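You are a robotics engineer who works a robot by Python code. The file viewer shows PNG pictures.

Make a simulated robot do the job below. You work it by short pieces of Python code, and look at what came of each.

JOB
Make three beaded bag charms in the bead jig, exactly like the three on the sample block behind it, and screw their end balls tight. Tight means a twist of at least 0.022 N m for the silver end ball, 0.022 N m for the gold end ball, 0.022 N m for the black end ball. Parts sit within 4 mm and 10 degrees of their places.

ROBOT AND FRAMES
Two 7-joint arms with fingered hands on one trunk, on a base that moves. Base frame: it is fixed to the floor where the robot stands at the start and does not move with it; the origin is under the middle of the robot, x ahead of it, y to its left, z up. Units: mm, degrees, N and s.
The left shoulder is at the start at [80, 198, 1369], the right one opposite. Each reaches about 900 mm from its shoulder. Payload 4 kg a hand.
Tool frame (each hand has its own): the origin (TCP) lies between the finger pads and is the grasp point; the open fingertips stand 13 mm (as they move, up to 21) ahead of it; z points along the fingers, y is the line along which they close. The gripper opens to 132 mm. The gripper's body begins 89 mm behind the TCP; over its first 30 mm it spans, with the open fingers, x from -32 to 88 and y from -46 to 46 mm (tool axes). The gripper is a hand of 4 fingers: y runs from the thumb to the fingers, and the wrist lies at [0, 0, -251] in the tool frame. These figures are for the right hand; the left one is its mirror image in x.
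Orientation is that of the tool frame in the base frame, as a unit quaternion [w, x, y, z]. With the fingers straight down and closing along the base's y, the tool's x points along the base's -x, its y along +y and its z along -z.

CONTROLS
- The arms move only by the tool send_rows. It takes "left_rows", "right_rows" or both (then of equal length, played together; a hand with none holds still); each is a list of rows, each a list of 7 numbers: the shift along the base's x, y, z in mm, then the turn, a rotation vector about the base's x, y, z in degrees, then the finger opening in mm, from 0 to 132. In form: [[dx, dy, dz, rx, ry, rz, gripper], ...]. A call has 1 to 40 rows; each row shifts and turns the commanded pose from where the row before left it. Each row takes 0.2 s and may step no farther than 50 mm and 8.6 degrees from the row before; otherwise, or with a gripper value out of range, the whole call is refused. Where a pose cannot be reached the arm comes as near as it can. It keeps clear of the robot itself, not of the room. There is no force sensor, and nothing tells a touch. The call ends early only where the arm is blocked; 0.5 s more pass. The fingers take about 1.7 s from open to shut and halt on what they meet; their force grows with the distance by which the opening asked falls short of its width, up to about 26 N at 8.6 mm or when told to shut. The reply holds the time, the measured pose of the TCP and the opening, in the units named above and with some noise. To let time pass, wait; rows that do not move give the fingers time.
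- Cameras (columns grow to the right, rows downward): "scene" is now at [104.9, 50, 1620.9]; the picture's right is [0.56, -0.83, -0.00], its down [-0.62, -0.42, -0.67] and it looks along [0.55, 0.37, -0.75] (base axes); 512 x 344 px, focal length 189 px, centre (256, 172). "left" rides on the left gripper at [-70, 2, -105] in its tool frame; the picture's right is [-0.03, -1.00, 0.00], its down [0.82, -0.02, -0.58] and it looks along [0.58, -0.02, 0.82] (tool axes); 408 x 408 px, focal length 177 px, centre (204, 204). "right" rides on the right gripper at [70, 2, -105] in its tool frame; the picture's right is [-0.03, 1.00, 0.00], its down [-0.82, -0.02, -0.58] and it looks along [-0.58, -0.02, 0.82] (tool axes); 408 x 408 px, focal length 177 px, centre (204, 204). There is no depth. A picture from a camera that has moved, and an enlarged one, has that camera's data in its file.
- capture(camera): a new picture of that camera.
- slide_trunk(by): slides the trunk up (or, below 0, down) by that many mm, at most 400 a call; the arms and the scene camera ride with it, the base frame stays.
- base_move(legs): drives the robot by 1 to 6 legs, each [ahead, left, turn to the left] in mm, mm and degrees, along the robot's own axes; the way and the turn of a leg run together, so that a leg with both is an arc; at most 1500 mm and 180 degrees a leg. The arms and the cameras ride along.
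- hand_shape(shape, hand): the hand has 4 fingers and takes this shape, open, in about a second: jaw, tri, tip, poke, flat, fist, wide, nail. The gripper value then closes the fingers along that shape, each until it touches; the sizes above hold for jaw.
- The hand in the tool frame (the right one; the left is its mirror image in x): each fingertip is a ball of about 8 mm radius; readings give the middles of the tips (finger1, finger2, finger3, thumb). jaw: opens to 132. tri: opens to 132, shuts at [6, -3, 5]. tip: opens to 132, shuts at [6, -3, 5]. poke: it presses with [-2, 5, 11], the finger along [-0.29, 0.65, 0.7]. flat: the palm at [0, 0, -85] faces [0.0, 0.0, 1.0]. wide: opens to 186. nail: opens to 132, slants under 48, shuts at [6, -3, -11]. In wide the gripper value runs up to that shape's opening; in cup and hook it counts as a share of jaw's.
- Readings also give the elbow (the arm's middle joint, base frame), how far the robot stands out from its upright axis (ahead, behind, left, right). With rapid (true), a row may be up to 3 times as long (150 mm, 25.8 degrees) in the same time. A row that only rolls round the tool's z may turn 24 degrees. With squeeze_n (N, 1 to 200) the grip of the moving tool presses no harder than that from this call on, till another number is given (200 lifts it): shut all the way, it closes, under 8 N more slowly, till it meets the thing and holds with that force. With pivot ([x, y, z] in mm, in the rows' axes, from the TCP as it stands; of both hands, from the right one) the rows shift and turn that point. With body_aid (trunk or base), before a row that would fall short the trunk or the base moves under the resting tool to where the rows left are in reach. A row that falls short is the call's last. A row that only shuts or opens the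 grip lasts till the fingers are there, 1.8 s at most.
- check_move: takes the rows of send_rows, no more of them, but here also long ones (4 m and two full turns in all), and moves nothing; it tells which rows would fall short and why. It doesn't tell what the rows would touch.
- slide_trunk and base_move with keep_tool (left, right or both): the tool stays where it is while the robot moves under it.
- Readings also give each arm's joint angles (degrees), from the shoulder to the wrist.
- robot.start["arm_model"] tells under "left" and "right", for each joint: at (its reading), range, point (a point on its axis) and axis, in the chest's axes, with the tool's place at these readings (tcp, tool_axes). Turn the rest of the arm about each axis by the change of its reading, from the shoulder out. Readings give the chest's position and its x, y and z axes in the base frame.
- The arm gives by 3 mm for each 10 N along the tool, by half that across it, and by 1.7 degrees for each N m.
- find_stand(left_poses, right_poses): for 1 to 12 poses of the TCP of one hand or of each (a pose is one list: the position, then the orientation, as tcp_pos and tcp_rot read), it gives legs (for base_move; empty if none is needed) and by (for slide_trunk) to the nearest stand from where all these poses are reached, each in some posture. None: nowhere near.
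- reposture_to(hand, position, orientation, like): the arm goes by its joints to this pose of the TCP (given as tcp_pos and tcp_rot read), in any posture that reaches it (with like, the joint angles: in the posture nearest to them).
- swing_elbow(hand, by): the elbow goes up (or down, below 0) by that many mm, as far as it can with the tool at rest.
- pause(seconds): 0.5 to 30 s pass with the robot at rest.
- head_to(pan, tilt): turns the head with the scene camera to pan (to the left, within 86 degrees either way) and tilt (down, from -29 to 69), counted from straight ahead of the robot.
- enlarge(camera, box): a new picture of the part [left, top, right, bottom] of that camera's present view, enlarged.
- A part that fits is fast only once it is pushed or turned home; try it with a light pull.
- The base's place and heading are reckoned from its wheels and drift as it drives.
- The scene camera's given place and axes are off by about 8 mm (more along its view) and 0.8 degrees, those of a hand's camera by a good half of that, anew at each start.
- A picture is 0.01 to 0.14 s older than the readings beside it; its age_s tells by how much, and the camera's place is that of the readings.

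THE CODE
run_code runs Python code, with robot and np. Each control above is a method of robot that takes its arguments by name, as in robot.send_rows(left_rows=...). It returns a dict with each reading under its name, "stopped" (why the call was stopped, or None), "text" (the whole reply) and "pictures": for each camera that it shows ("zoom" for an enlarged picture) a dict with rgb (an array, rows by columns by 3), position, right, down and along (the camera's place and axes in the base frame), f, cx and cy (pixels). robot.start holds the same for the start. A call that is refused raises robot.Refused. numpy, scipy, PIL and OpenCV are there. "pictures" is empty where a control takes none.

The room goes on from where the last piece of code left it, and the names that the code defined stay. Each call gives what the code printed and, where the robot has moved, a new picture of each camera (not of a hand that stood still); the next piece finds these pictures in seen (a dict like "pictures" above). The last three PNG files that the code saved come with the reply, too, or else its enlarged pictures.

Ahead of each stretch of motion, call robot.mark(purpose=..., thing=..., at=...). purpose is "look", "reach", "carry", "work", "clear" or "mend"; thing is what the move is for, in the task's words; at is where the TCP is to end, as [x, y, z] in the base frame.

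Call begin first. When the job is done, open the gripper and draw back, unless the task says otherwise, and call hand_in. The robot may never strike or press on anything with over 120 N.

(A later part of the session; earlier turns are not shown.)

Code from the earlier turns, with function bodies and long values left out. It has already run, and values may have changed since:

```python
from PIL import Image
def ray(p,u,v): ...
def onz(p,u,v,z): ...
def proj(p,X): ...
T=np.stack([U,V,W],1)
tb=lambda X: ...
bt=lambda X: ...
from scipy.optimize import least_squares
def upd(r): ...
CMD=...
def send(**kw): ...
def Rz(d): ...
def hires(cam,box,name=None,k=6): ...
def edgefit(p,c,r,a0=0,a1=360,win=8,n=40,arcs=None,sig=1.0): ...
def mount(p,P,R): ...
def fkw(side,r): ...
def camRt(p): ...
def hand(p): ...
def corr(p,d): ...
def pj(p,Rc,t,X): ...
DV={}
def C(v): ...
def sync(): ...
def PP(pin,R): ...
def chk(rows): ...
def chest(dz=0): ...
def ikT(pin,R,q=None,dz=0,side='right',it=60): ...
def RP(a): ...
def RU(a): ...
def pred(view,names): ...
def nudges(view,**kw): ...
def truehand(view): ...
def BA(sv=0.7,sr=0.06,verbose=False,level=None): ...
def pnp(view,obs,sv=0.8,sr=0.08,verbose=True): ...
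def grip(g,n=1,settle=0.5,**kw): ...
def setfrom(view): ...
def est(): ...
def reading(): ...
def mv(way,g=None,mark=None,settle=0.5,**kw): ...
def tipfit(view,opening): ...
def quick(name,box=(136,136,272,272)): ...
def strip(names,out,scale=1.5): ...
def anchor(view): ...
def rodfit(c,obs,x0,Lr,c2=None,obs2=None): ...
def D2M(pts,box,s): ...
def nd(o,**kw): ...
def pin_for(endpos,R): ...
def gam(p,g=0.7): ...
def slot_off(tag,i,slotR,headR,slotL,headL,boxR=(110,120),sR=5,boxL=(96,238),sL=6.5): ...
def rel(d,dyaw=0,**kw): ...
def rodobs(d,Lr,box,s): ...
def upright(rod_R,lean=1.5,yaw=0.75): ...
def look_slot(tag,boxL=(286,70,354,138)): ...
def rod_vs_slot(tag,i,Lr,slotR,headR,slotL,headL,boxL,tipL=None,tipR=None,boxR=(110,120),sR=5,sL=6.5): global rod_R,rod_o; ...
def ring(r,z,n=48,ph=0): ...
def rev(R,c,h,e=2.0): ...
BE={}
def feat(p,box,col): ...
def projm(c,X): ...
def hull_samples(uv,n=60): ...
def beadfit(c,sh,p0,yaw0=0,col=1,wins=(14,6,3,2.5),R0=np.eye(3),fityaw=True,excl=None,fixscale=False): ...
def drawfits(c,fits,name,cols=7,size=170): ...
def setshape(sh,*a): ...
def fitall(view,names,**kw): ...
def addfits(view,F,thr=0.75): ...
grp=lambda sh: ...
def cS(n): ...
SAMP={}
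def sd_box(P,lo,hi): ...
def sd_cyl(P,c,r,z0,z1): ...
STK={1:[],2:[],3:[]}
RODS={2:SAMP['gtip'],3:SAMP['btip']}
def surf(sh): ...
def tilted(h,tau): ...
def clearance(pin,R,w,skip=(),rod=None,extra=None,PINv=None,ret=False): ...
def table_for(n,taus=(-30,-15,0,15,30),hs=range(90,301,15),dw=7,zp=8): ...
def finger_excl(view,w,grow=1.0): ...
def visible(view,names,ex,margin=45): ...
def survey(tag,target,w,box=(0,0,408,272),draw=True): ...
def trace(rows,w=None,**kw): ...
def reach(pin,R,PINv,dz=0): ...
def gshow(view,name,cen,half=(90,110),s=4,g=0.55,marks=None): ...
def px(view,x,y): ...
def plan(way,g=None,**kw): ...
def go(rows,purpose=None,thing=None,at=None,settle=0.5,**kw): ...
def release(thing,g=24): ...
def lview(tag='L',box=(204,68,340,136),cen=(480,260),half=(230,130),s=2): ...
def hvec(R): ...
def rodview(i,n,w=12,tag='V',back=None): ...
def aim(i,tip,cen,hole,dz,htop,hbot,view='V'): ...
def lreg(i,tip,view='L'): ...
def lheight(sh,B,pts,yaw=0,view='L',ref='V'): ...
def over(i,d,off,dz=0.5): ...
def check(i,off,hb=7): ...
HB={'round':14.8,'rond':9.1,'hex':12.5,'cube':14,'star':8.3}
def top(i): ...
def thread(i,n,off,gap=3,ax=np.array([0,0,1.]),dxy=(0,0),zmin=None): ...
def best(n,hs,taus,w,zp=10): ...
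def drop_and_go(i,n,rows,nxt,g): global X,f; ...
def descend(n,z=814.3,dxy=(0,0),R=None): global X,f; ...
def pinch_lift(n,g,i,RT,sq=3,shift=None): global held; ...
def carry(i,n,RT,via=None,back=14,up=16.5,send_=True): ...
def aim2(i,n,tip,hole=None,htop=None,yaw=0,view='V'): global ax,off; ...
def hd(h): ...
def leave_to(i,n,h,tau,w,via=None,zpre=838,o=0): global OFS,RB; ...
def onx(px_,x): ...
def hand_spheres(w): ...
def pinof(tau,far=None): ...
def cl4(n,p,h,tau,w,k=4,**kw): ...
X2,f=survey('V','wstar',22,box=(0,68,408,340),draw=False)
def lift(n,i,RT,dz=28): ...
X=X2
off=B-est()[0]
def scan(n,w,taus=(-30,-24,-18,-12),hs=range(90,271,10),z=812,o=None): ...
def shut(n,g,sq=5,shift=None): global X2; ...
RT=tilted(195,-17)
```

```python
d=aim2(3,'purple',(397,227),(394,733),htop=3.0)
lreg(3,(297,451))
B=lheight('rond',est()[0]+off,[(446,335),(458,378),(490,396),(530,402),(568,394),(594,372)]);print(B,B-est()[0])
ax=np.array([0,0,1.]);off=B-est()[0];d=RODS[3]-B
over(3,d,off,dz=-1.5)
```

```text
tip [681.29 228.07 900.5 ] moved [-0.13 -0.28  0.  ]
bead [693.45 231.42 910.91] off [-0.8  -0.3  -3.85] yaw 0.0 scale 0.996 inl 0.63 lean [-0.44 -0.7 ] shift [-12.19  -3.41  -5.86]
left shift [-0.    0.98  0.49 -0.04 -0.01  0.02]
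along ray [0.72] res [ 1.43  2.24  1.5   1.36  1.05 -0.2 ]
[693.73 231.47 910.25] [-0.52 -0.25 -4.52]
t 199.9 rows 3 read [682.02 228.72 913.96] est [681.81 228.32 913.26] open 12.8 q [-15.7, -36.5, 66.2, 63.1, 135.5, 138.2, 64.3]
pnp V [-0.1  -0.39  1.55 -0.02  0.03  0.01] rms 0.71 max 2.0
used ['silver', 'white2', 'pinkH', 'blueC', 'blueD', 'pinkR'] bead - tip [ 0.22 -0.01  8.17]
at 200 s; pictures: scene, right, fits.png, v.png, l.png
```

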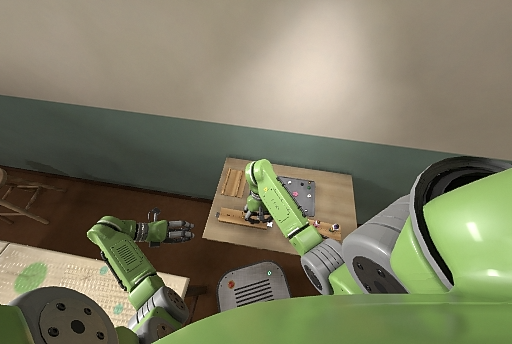

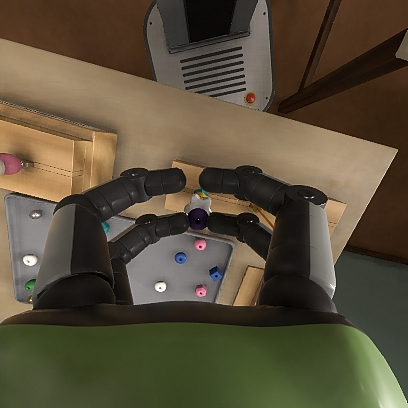

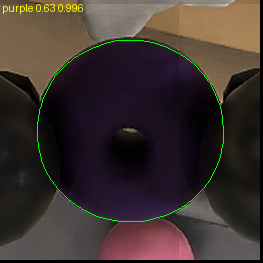

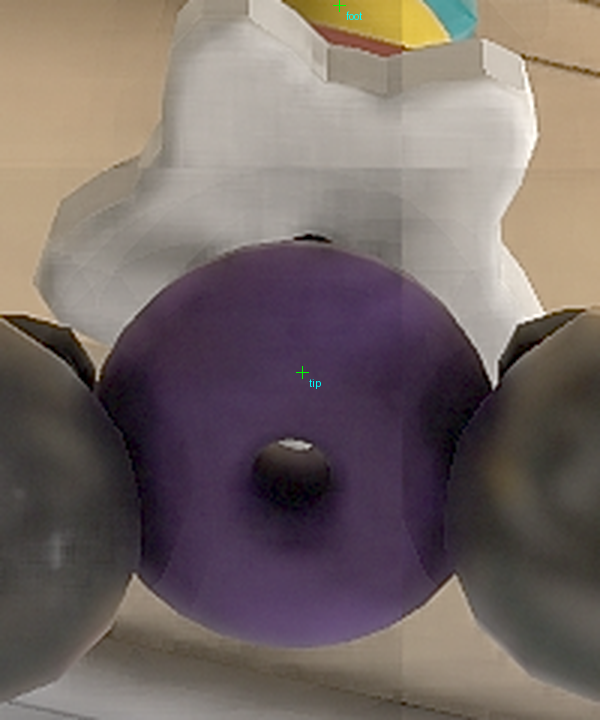

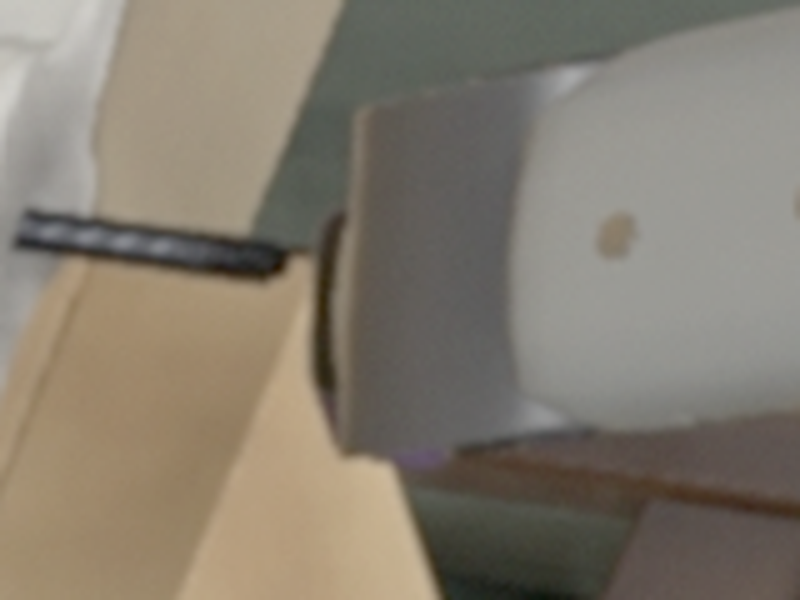

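```python
thread(3,'purple',off,gap=2.2)
```

```text
t 201.1 rows 2 read [680.6  228.45 896.06] est [681.76 228.39 896.87] open 12.8 q [-15.9, -34.5, 62.4, 63.1, 137.8, 134.8, 66.6]
at 201 s; pictures: scene, right, v.png, l.png
```

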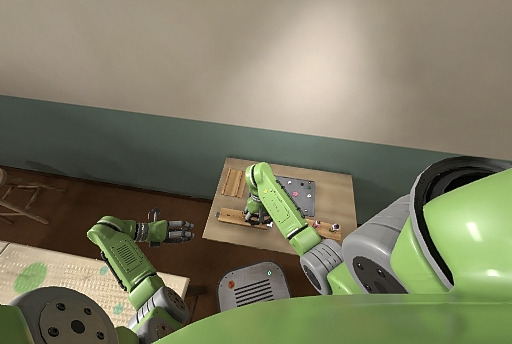

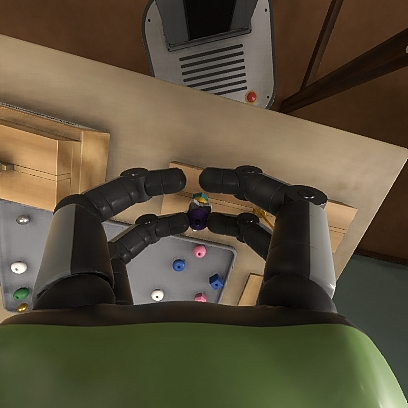

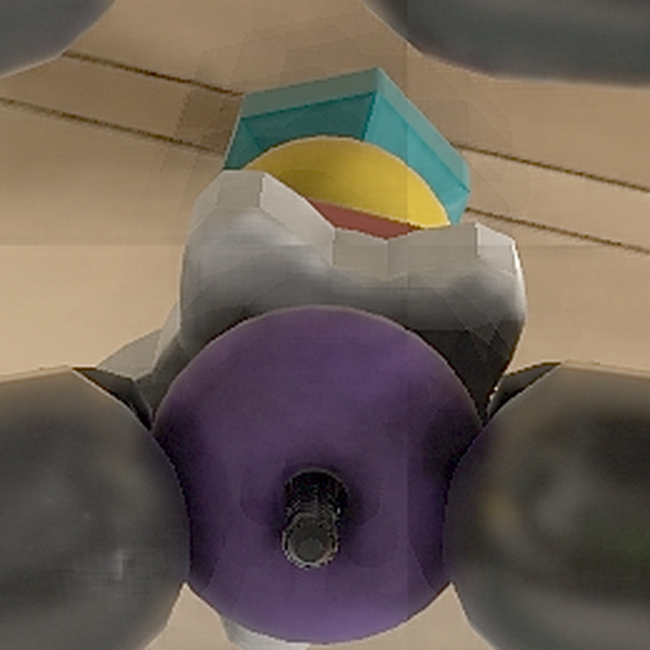

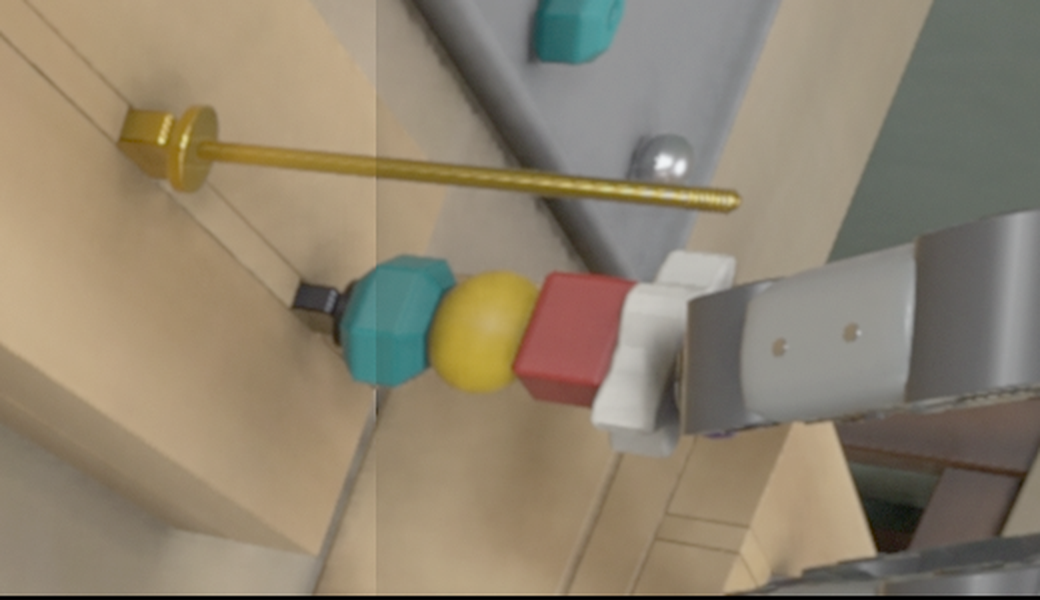

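```python
def scanb(n,w,taus=((-3,True),(3,False)),hs=range(0,360,15),z=812):
    for tau,far in taus:
        out=[]
        for h in hs:
            c,k=clearance(np.r_[BE[n]['p'][:2],z],tilted(h,tau),w,skip=(n,),PINv=pinof(tau,far))
            if c>0: out.append('%d:%.0f%s'%(h,c,k[:3]))
        print(n,tau,far,' '.join(out))
for n in('black','gold','silver'): scanb(n,21)
for h in(40,70,100,180,250,300,0,20):
    for far in(True,False):
        q,e=reach((681,228,910),tilted(h,0),pinof(0,far),dz=6);print(h,far,np.round(q),round(e,2))
print(robot.start['arm_model']['right'].keys() if hasattr(robot.start['arm_model']['right'],'keys') else robot.start['arm_model']['right'])
```

```text
black -3 True 165:2rim 180:3rim 195:4rim 210:4pin 225:2rim 240:0rim 300:0rim 315:2rim
black 3 False 0:3rim 15:4rim 30:4pin 45:2rim 60:0rim 120:0rim 135:2rim 180:2rim 345:2rim
gold -3 True 180:0rim
gold 3 False 180:0rim
silver -3 True 0:4rim 15:4rim 30:3rim 345:2rim
silver 3 False 0:0sam
40 True [ -21.  -41.   64.   70.  143.  113. -121.] 0.0
40 False [ -22.  -48.   62.   78.  143.  114. -121.] 0.0
70 True [ -23.  -44.   69.   66.  144.  111. -148.] 0.0
70 False [ -20.  -50.   68.   74.  144.  111. -151.] 0.0
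100 True [-24. -24.  29.  97. 134. 128. 172.] 4.32
100 False [-18. -32.  37.  95. 136. 125. 170.] 0.0
180 True [-24. -42.  54.  84. 140. 118. 100.] 0.0
180 False [-19. -38.  56.  78. 140. 118.  94.] 0.0
250 True [-20. -47.  62.  78. 142. 114.  27.] 0.0
250 False [-23. -41.  63.  71. 142. 114.  30.] 0.0
300 True [-18. -48.  68.  71. 144. 111. -23.] 0.0
300 False [-25. -46.  68.  69. 144. 111. -16.] 0.0
0 True [-19. -48.  75.  61. 146. 108. -81.] 0.0
0 False [-24. -52.  73.  68. 145. 108. -75.] 0.0
20 True [ -20.  -40.   62.   72.  142.  115. -103.] 0.0
20 False [ -23.  -46.   59.   80.  142.  115. -100.] 0.0
dict_keys(['at', 'range', 'point', 'axis', 'slides', 'tcp', 'tool_axes'])
at 201 s; pictures: none, as the robot has not moved
```

```python
sync();PIN=pinof(3);pe,Re=est()
RB=tilted(382,3);pre=np.r_[BE['black']['p'][:2],836]
print(cl4('black',np.r_[pre[:2],812],382,3,21))
a=pe-45*hvec(Re)+[0,0,18]
way=[(a,Re),((760,215,925),tilted(240,-8)),((830,240,900),tilted(300,0)),((890,255,865),tilted(360,3)),(pre,RB)]
rows=plan(way,21,wmax=8.2)
for x in rows[:3]: x[6]=26
print(len(rows),trace(rows,rod=3),chk(rows))
```

```text
[(4.1, 'black'), (4.4, 'rim'), (6.5, 'pinkH'), (15.6, 'wall')]
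26 [(11, 'rod2'), (12, 'rod2'), (16, 'rod2'), (24, 'rod2'), (28, 'rod2'), (30, 'rod2'), (35, 'rod2'), (38, 'rod2'), (41, 'rod2'), (44, 'rod2'), (47, 'rod2'), (50, 'rod2'), (53, 'rod2'), (56, 'rod2'), (57, 'rod2'), (59, 'rod2'), (60, 'rod2'), (61, 'rod2'), (61, 'rod2'), (62, 'rod2'), (63, 'rod2'), (65, 'rod2'), (67, 'rod2'), (69, 'rod2'), (71, 'rod2'), (73, 'rod2'), (76, 'rod2'), (80, 'rod2'), (83, 'rod2'), (85, 'rim'), (83, 'rim'), (81, 'rim'), (79, 'rim'), (77, 'rim'), (74, 'rim'), (72, 'rim'), (70, 'rim'), (64, 'wall'), (58, 'wall'), (52, 'wall'), (47, 'wall'), (42, 'wall'), (37, 'wall'), (33, 'wall'), (29, 'wall'), (25, 'wall'), (22, 'wall'), (20, 'wall'), (18, 'wall'), (17, 'wall'), (16, 'wall'), (16, 'wall')] True
at 201 s; pictures: scene
```

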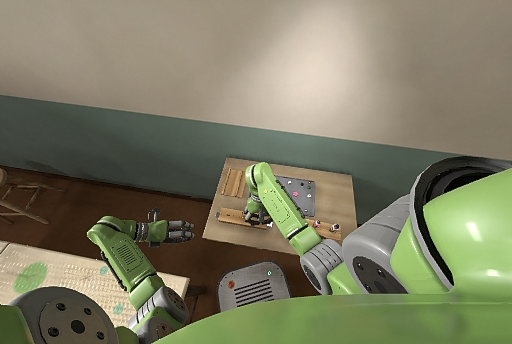

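```python
drop_and_go(3,'purple',rows,'black',26)
gshow('V','v',proj(C('V'),bt(X)),half=(120,120),s=3,g=0.45)
```

```text
released 202.1 25.1
t 208.3 rows 26 read [908.55 259.82 836.32] est [906.86 259.93 836.  ] open 20.8 q [-3.6, 9.6, 45.8, 17.7, 154.1, 90.3, -109.9]
pnp V [-0.69  0.68  0.43  0.05  0.12 -0.08] rms 0.97 max 1.7
used ['white1', 'blueD', 'pinkR', 'black'] | pinch [907.01 260.57 835.71] | bead [907.05 259.93 810.1 ] map diff [0.19 0.   0.  ] yaw 0.0 scale 0.963 inl 0.68
at 208 s; pictures: scene, right, fits.png, l.png, v.png
```

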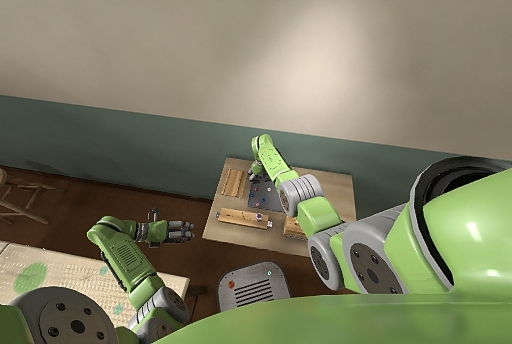

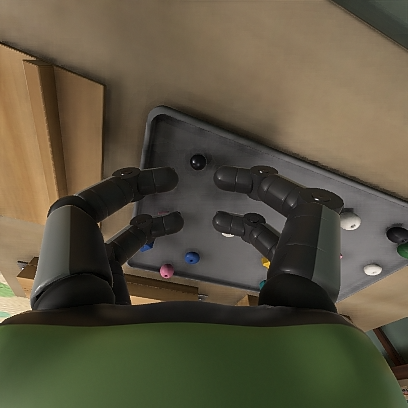

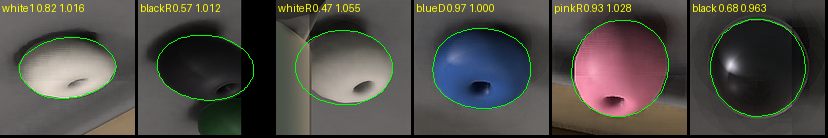

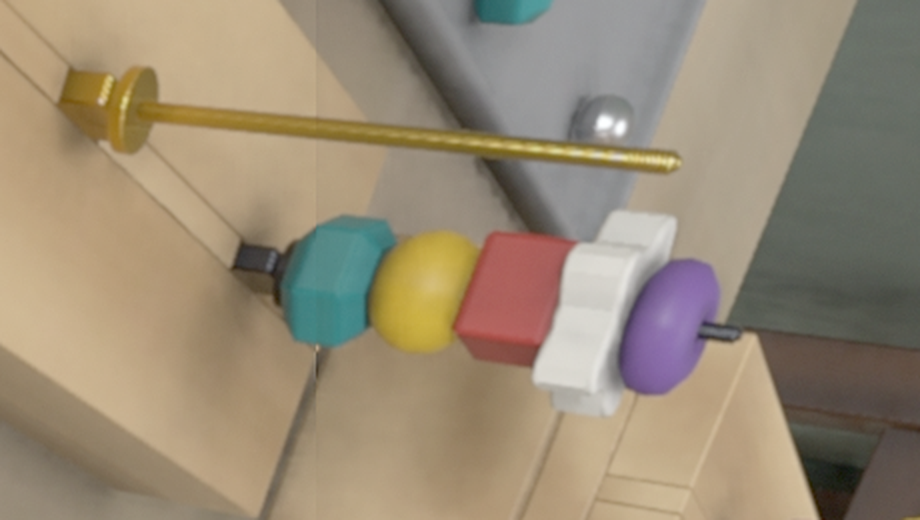

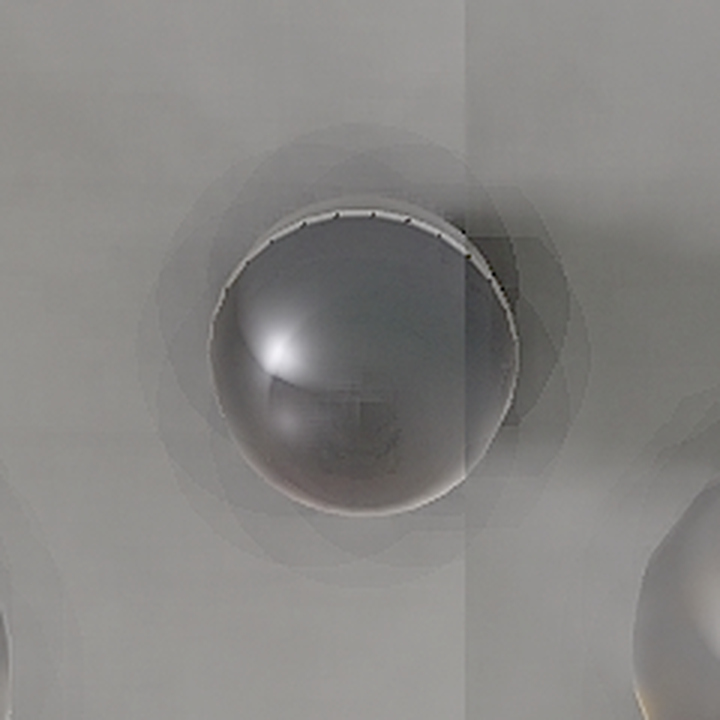

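```python
hires('left',[272,68,408,204],'L5');DV['L5']=DV['LU'].copy();cl=C('L5')
ims=[]
for X_ in (BE['silver']['p'],SAMP['gold'],SAMP['black'],SAMP['silver']):
    gshow('L5','t',proj(cl,bt(X_)),half=(36,36),s=5,g=0.6);ims.append(Image.open('t.png').copy())
M=Image.new('RGB',(364*4,360));[M.paste(a,(364*k,0)) for k,a in enumerate(ims)];M.save('t.png');print(SAMP)
gshow('V','v',proj(C('V'),bt(X))+[0,-35],half=(70,40),s=8,g=0.6)
```

```text
{'silver': array([680.01,  71.95, 946.74]), 'gold': array([678.39,   1.83, 953.04]), 'black': array([676.75, -67.87, 951.1 ]), 'gtip': array([681.09, 298.53, 902.09]), 'btip': array([678.97, 228.55, 900.17])}
at 208 s; pictures: t.png, v.png
```

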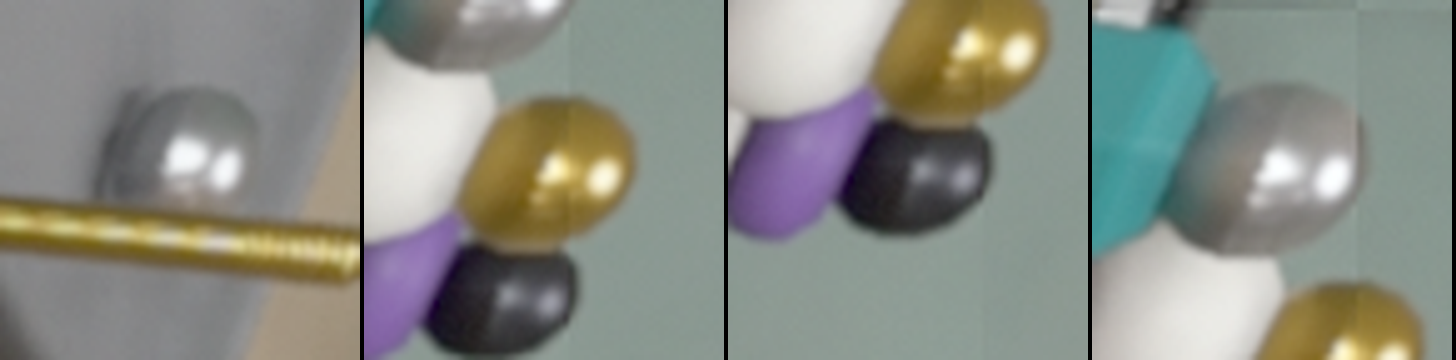

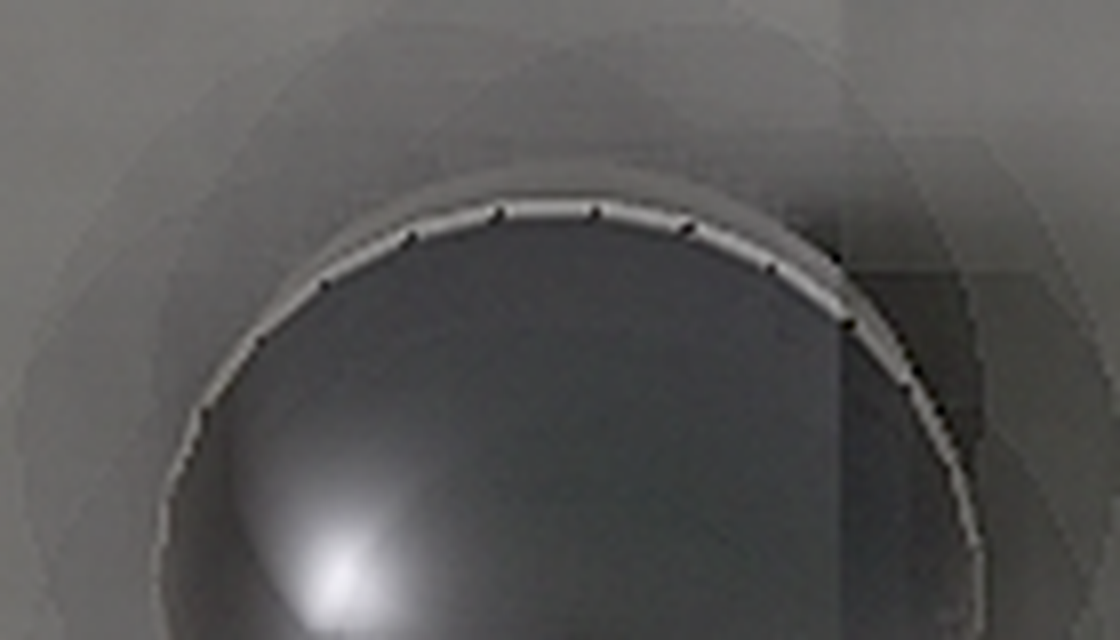

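```python
descend('black',z=811.8)
```

```text
t 209.8 rows 3 read [907.3  261.22 813.31] est [907.05 259.93 811.8 ] open 20.8 q [-3.8, 12.8, 39.3, 18.6, 155.0, 87.2, -108.5]
pnp V [-1.12 -1.1   0.14  0.08  0.07 -0.02] rms 1.29 max 2.2
used ['white2', 'blueD', 'pinkR', 'black'] | pinch [907.33 260.77 813.84] | bead [906.94 259.75 810.1 ] map diff [ 0.08 -0.18  0.  ] yaw -0.0 scale 0.997 inl 0.72
bead - pinch [-0.39 -1.02 -3.74]
at 212 s; pictures: scene, right, v.png
```

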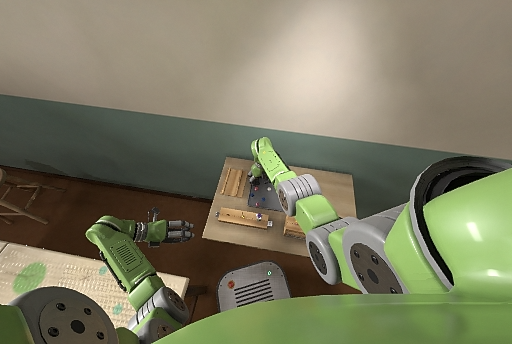

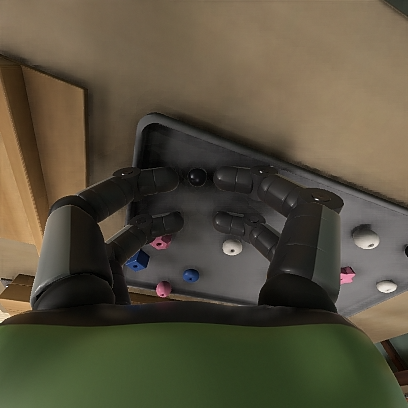

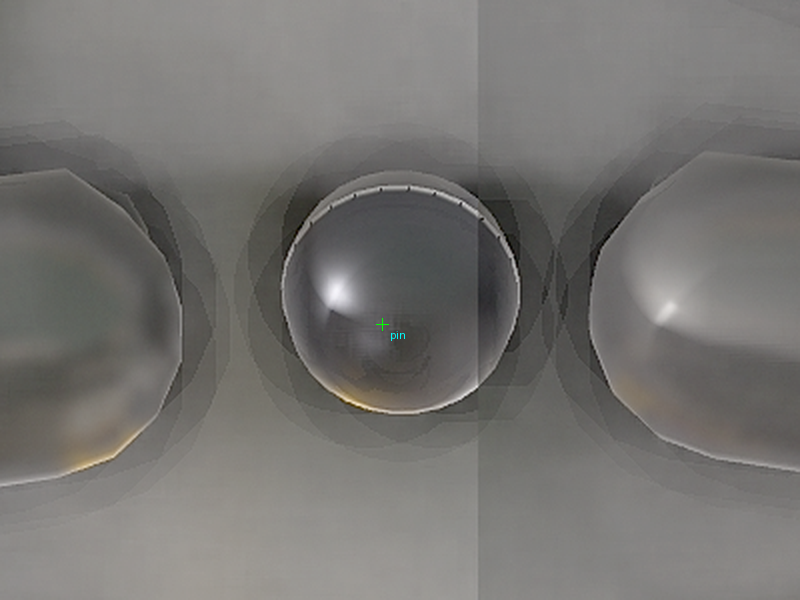

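```python
pe,Re=est();sh_=0.9*Re[:,1]+[0,0,1.0];CMD['right'][0][2]-=1.0
shut('black',5,sq=4,shift=sh_)
```

```text
214.6 6.6 [[18.2, 11.4, -11.1], [-18.4, 8.2, -11.6], [-18.0, -7.2, -12.2], [17.5, -13.1, -10.5]]
215.1 6.2 [[18.2, 11.4, -11.1], [-18.4, 8.2, -11.6], [-18.0, -7.2, -12.2], [17.5, -13.1, -10.5]]
at 216 s; pictures: scene, right, g.png
```

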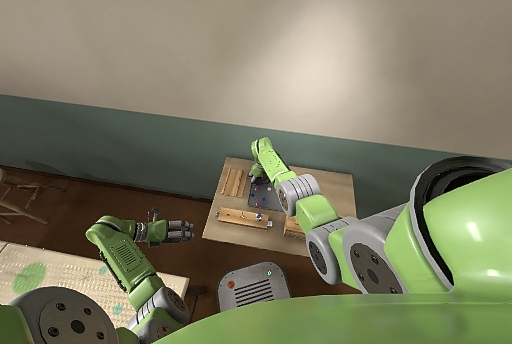

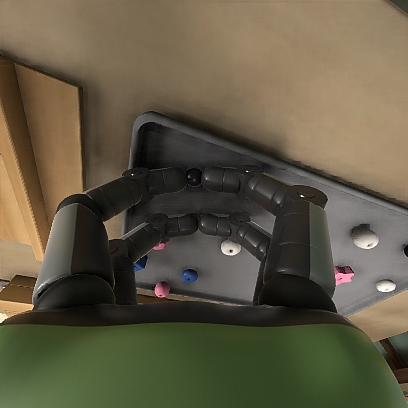

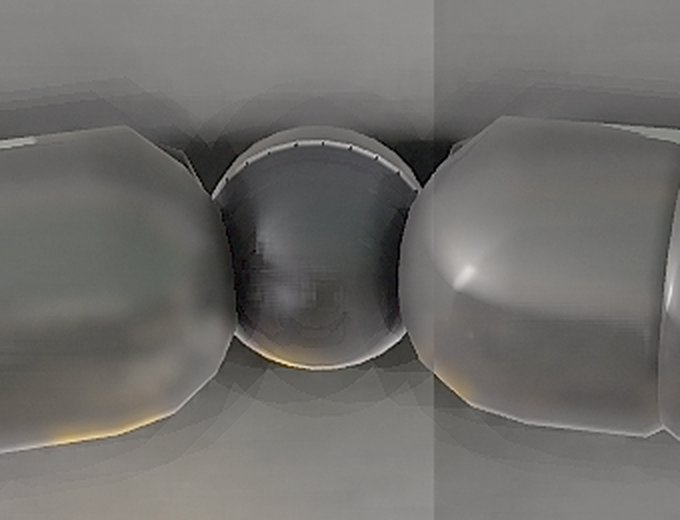

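```python
HB['ball']=12.0
RT=tilted(438,3)
def top(i): return 836+sum(HB[BE[n]['sh']] for n in STK[i] if BE[n]['sh']!='ball')
lift('black',3,RT)
```

```text
t 217.8 rows 4 read [907.45 260.04 841.24] est [907.66 259.93 841.84] open 6.1 q [-3.8, 8.3, 46.9, 20.1, 152.3, 93.4, -110.9]
[[18.2, 11.4, -11.1], [-16.8, 7.3, -12.5], [-18.0, -7.2, -12.2], [17.5, -13.1, -10.5]]
at 218 s; pictures: scene, right, g.png
```

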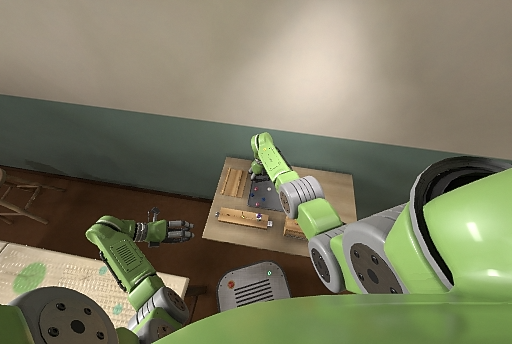

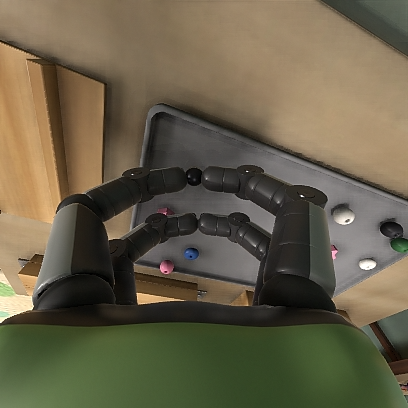

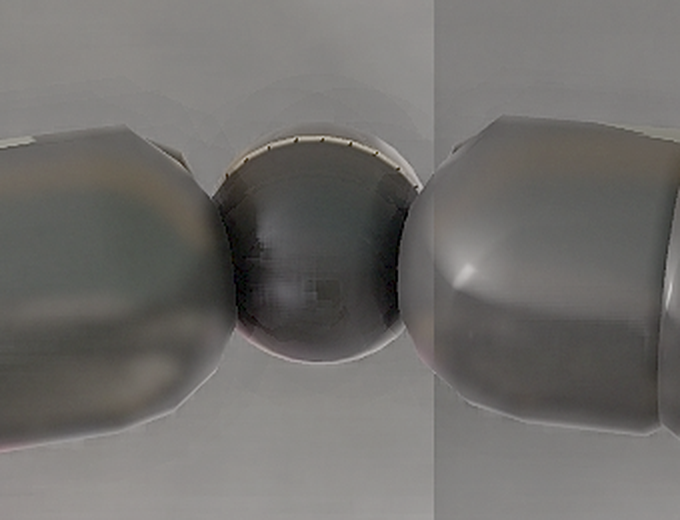

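```python
pe,Re=est();end=RODS[3]-8*hvec(RT)+[0,0,14]
rows=plan([((830,240,905),tilted(410,3)),((740,222,922),tilted(432,3)),(end,RT)],vmax=30);tr=trace(rows,rod=3);print(len(rows),tr)
assert min(tr)[0]>5
r=go(rows)
hires('right',[136,136,272,272],'V');DV['V']=np.zeros(6);setfrom('V');pe,Re=est();print(pe)
c=C('V');gshow('V','v',proj(c,bt(pe+[0,0,-8])),half=(110,120),s=4,marks={'tip':proj(c,bt(RODS[3]))},g=0.5)
hires('left',[272,68,340,136],'L');DV['L']=DV['LU'].copy();cl=C('L');gshow('L','l',proj(cl,bt(RODS[3]+[0,0,4])),half=(90,70),s=5)
```

```text
11 [(19, 'wall'), (23, 'wall'), (32, 'wall'), (42, 'wall'), (53, 'wall'), (65, 'wall'), (76, 'wall'), (88, 'rim'), (94, 'rod2'), (90, 'rod2'), (85, 'rod2'), (78, 'rod2'), (71, 'rod2'), (66, 'rod2'), (62, 'rod2'), (60, 'rod2'), (57, 'rod2'), (56, 'rod2'), (57, 'rod2'), (59, 'rod2'), (60, 'rod2'), (62, 'rod2')]
t 220.9 rows 11 read [679.06 219.57 913.29] est [679.63 220.25 914.5 ] open 5.3 q [-19.3, -58.1, 82.0, 64.0, 142.6, 110.4, -159.3]
[677.94 218.36 913.48]
at 221 s; pictures: scene, right, v.png, l.png
```

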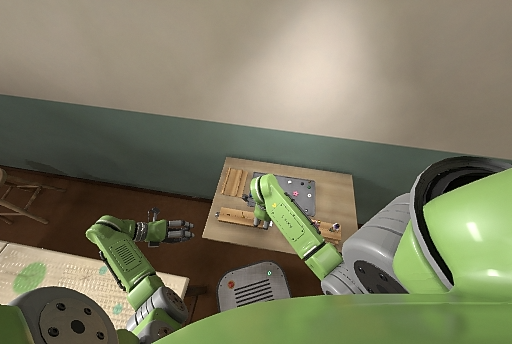

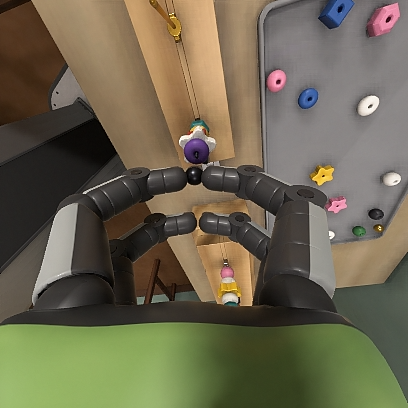

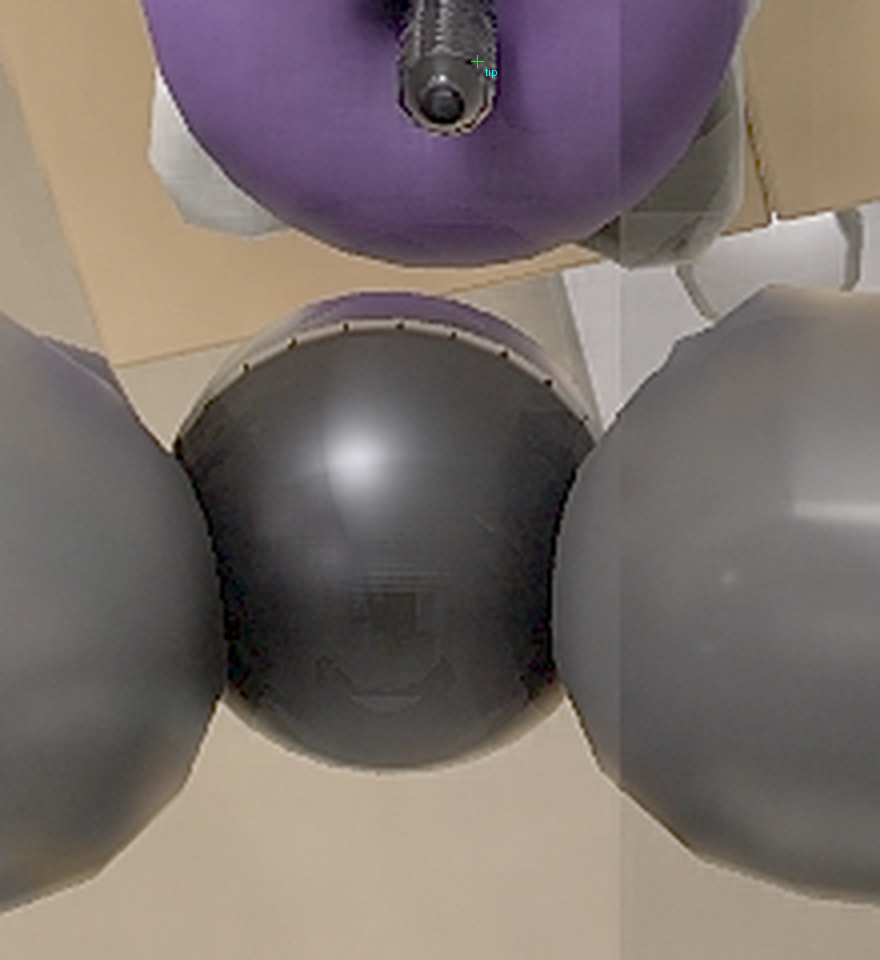

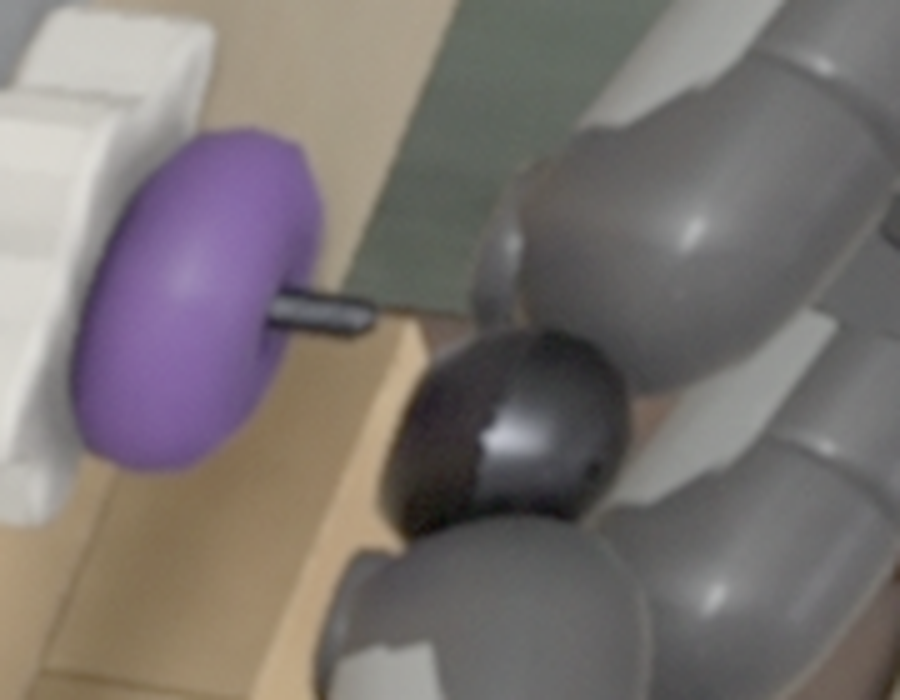

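```python
def reg(tag='W',w=8,box=(0,0,408,340),like=None):
    hires('right',list(box),tag);DV[tag]=np.zeros(6);ex=finger_excl(tag,w);names=visible(tag,[k for k,b in BE.items() if b['on']],ex)
    for it,wins in enumerate(((16,8,4,2.5),(6,3,2))):
        F=fitall(tag,names,wins=wins,excl=ex,fixscale=(it==0));c=C(tag)
        good={k:f for k,f in F.items() if f['inl']>(0.5 if it==0 else 0.62) and abs(f['scale']-1)<0.06}
        if good: pnp(tag,{'c_'+k:proj(c,bt(f['p'])) for k,f in good.items()},sv=1.0,sr=0.08,verbose=it==1)
    pe,Re=setfrom(tag);print('used',list(good),'pinch',pe)
    if like: anchor(like)
def spherefit(views,B0,r0=6.1):
    D=[]
    for v,pts in views:
        c=C(v)
        for q in pts: o,d=ray(c,*px(v,*q));D.append((tb(o),T.T@d))
    f=lambda x:np.array([np.linalg.norm(np.cross(x[:3]-o,d))-x[3] for o,d in D]+[(x[3]-r0)*0.5])
    s=least_squares(f,np.r_[B0,r0]);print('sphere',s.x,'res',s.fun);return s.x[:3]
reg('W',8,like='V')
t_=tb(onz(C('V'),*px('V',443,102),900.5));print(t_-RODS[3]);RODS[3]=t_
lreg(3,(377,318))
B=spherefit([('V',[(400,291),(390,771),(175,442),(598,440),(228,690),(563,692),(270,335),(520,335)]),('L',[(381,487),(399,422),(440,376),(490,340),(550,329),(600,348),(627,410),(614,470),(585,508),(400,533)])],est()[0]-[0,0,3])
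print('ball - pinch',B-est()[0],'ball - tip',B-RODS[3])
```

```text
pnp W [ 0.81 -1.13  0.29  0.08 -0.05 -0.03] rms 0.89 max 2.1
used ['ystar', 'green', 'gold', 'blackR', 'whiteR', 'white2', 'pinkH', 'blueD', 'pinkR'] pinch [678.82 219.02 912.48]
[-0.21  0.17  0.  ]
left shift [ 0.13  1.02  0.43 -0.04 -0.    0.02]
sphere [677.58 219.58 907.82   6.08] res [ 0.4   0.35  0.14  0.19  0.    0.34  0.06  0.35  0.06 -0.34 -0.63 -0.27 -0.01  0.08 -0.17 -0.28 -0.42  0.14 -0.01]
ball - pinch [-1.24  0.56 -4.66] ball - tip [-3.51 -8.67  7.32]
at 221 s; pictures: 1721_zoom.png, 1722_zoom.png, 1723_zoom.png
```

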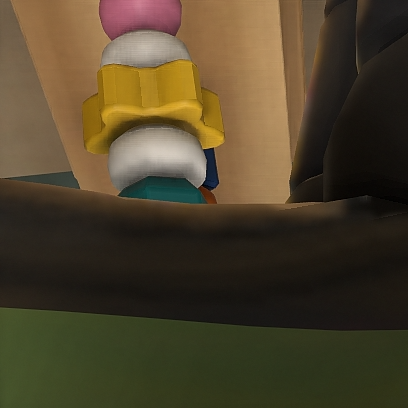

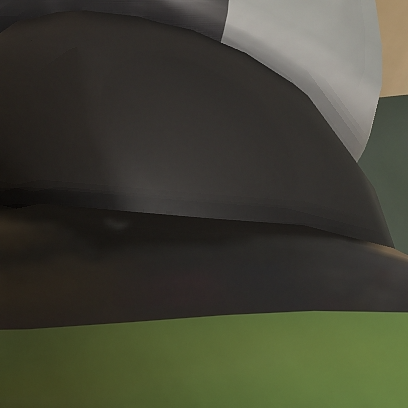

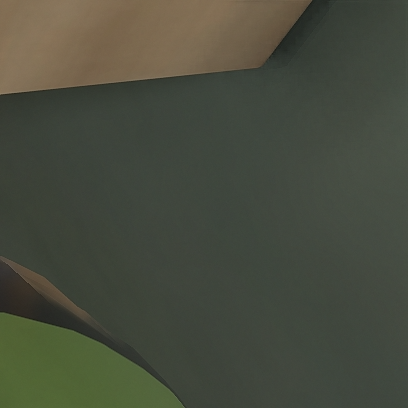

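```python
off=B-est()[0];pe,Re=est();d=RODS[3]-B
r=go(plan([(pe+[1,2,2.5],Re),(pe+np.r_[d[:2],2.5],Re)],n=3,blend=0))
def ballview(i,regist=True,dzl=4):
    hires('right',[136,136,272,272],'V');DV['V']=np.zeros(6)
    if regist: reg('W',8,like='V')
    else: anchor('V')
    pe,Re=est();c=C('V');gshow('V','v',proj(c,bt(pe+[0,0,-8])),half=(110,110),s=3.5,marks={'tip':proj(c,bt(RODS[i]))},g=0.5)
    hires('left',[272,68,340,136] if i>1 else [272,0,340,136],'L');DV['L']=DV['LU'].copy();cl=C('L');gshow('L','l',proj(cl,bt(RODS[i]+[0,0,dzl])),half=(80,60),s=5)
ballview(3);print(est()[0]+off-RODS[3])
```

```text
t 222.2 rows 3 read [683.   228.   915.99] est [682.33 227.69 914.98] open 5.3 q [-20.1, -56.1, 82.3, 62.5, 142.1, 111.5, -159.1]
pnp W [ 0.35 -0.17 -0.26  0.15 -0.13  0.02] rms 0.82 max 2.1
used ['ystar', 'green', 'gold', 'blackR', 'whiteR', 'white2', 'pinkH', 'blueC', 'blueD', 'pinkR'] pinch [682.76 228.14 915.77]
[ 0.43  0.46 10.61]
at 222 s; pictures: scene, right, v.png, l.png
```

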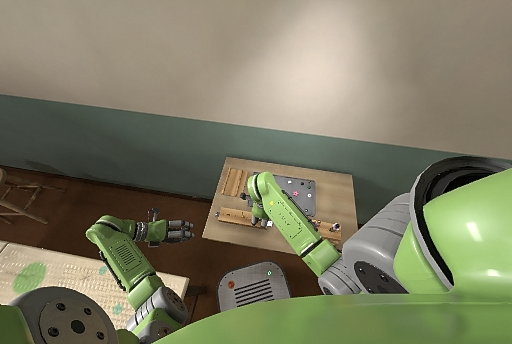

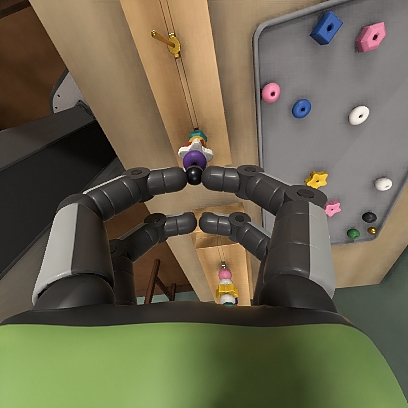

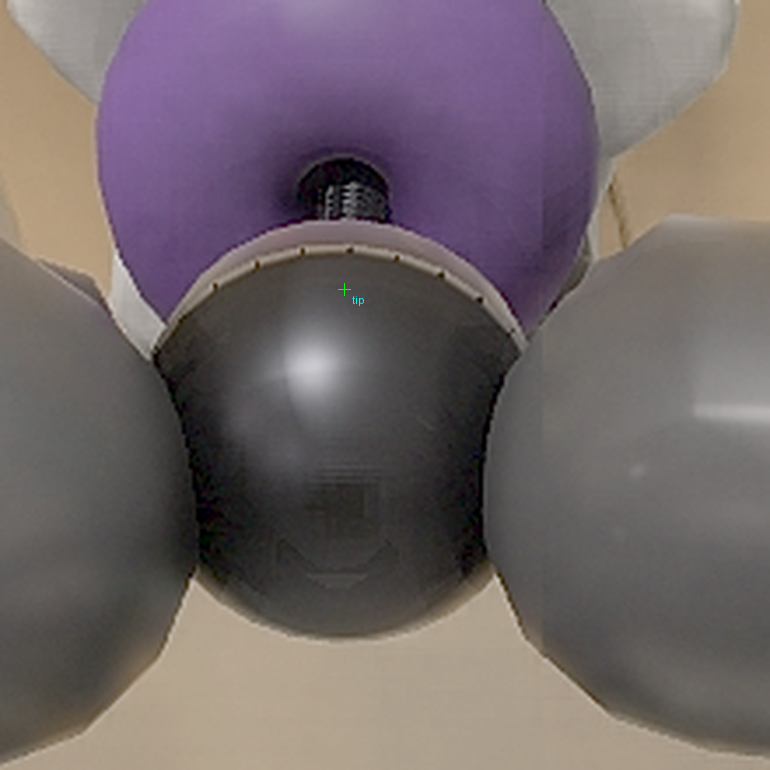

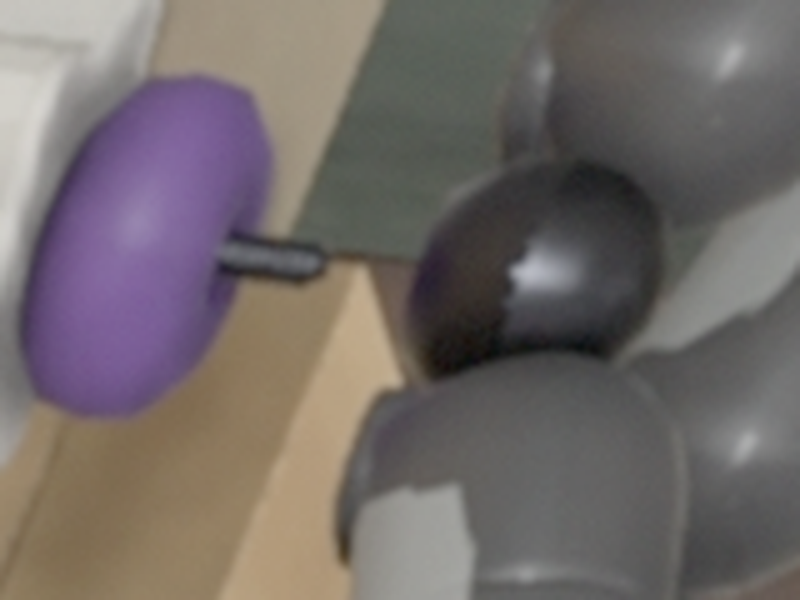

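```python
pe,Re=est()
r=go(plan([(pe+[-0.4,-0.4,-3],Re),(pe+[-0.4,-0.4,-7.2],Re)],n=3,blend=0))
ballview(3);print(est()[0]+off-RODS[3],r['right_fingertips'])
```

```text
t 223.7 rows 3 read [682.52 227.88 907.59] est [682.36 227.74 908.57] open 5.3 q [-20.0, -55.4, 81.1, 62.1, 142.7, 110.3, -158.5]
pnp W [ 0.89 -1.17 -0.66  0.19 -0.06 -0.02] rms 0.87 max 2.1
used ['ystar', 'green', 'gold', 'blackR', 'whiteR', 'white2', 'pinkH', 'blueC', 'blueD', 'pinkR'] pinch [682.53 227.44 908.72]
[ 0.21 -0.25  3.56] [[17.6, 11.1, -10.8], [-17.5, 8.2, -10.8], [-18.2, -8.4, -11.0], [17.5, -13.1, -10.5]]
at 224 s; pictures: scene, right, v.png, l.png
```

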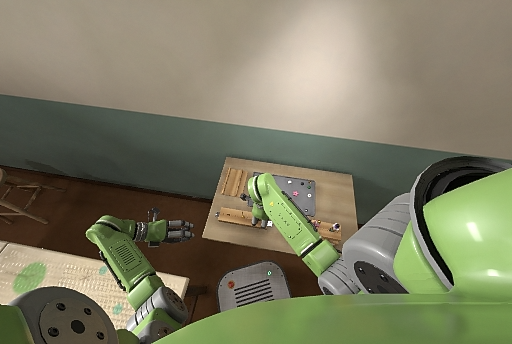

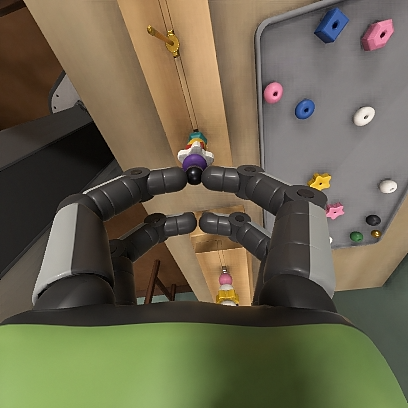

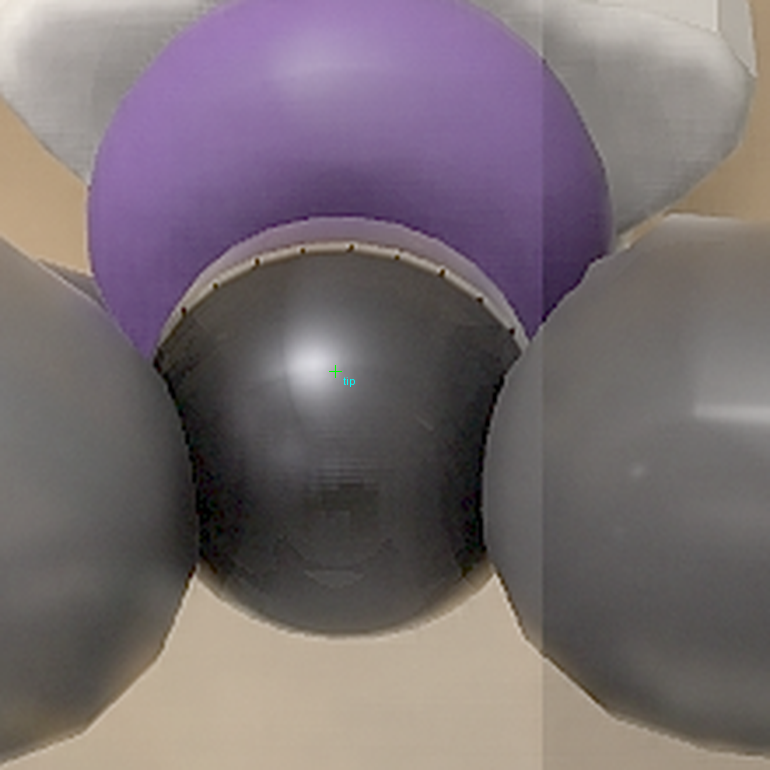

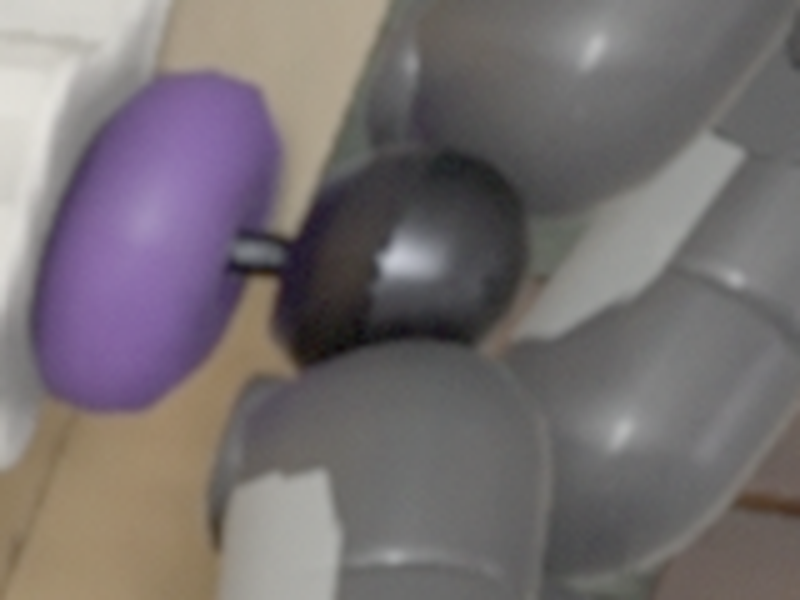

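```python
def turn_rows(ang,dz=0,dxy=(0,0),pv=None,g=None,wmax=8.4,dzfrac=1.0):
    """turn about the vertical through the tool point pv (negative = clockwise from above)"""
    P0,R0,g0=CMD['right'];g=g0 if g is None else g;pv=PV if pv is None else pv;c0=P0+R0@pv
    n=int(np.ceil(abs(ang)/wmax+1.2))
    v=np.minimum(1,np.minimum((np.arange(n)+0.8)/1.8,(n-np.arange(n)-0.2)/1.8));s=np.r_[0,np.cumsum(v)];s/=s[-1]
    D=T@np.r_[dxy,dz];rows=[];Pp=P0
    for k in range(n):
        R=Rz(ang*s[k+1])@R0;P=c0+D*min(1,s[k+1]/dzfrac)-R@pv
        rows.append([*map(float,P-Pp),0.,0.,float(ang*(s[k+1]-s[k])),float(g)]);Pp=P
    return rows
pe,Re=est();PV=PIN+Re.T@off;print(PV)
rows=turn_rows(-160,dz=-1.6,dxy=(-0.2,0.2),dzfrac=0.3);print(len(rows),min(trace(rows,rod=3)))
r=go(rows,'work','black end ball',CMD['right'][0]+np.array(rows)[:,:3].sum(0))
ballview(3);pe,Re=est();print(pe+Re@(PV-PIN)-RODS[3],r['right_fingertips'])
```

```text
[18.54 -1.31 -6.36]
21 (13, 'rod2')
t 228.9 rows 21 read [679.8  227.99 907.36] est [679.74 228.29 907.12] open 5.7 q [-21.8, -42.0, 58.5, 79.2, 144.3, 115.4, 0.5]
pnp W [ 0.07  0.87 -1.45  0.01 -0.04 -0.04] rms 0.66 max 1.7
used ['white2', 'pinkH', 'blueC', 'blueD', 'pinkR'] pinch [679.57 227.21 908.23]
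[-0.21 -1.14  3.06] [[17.6, 11.1, -10.8], [-18.5, 8.9, -12.3], [-17.5, -8.2, -12.1], [17.5, -13.1, -10.5]]
at 229 s; pictures: scene, right, v.png, l.png
```

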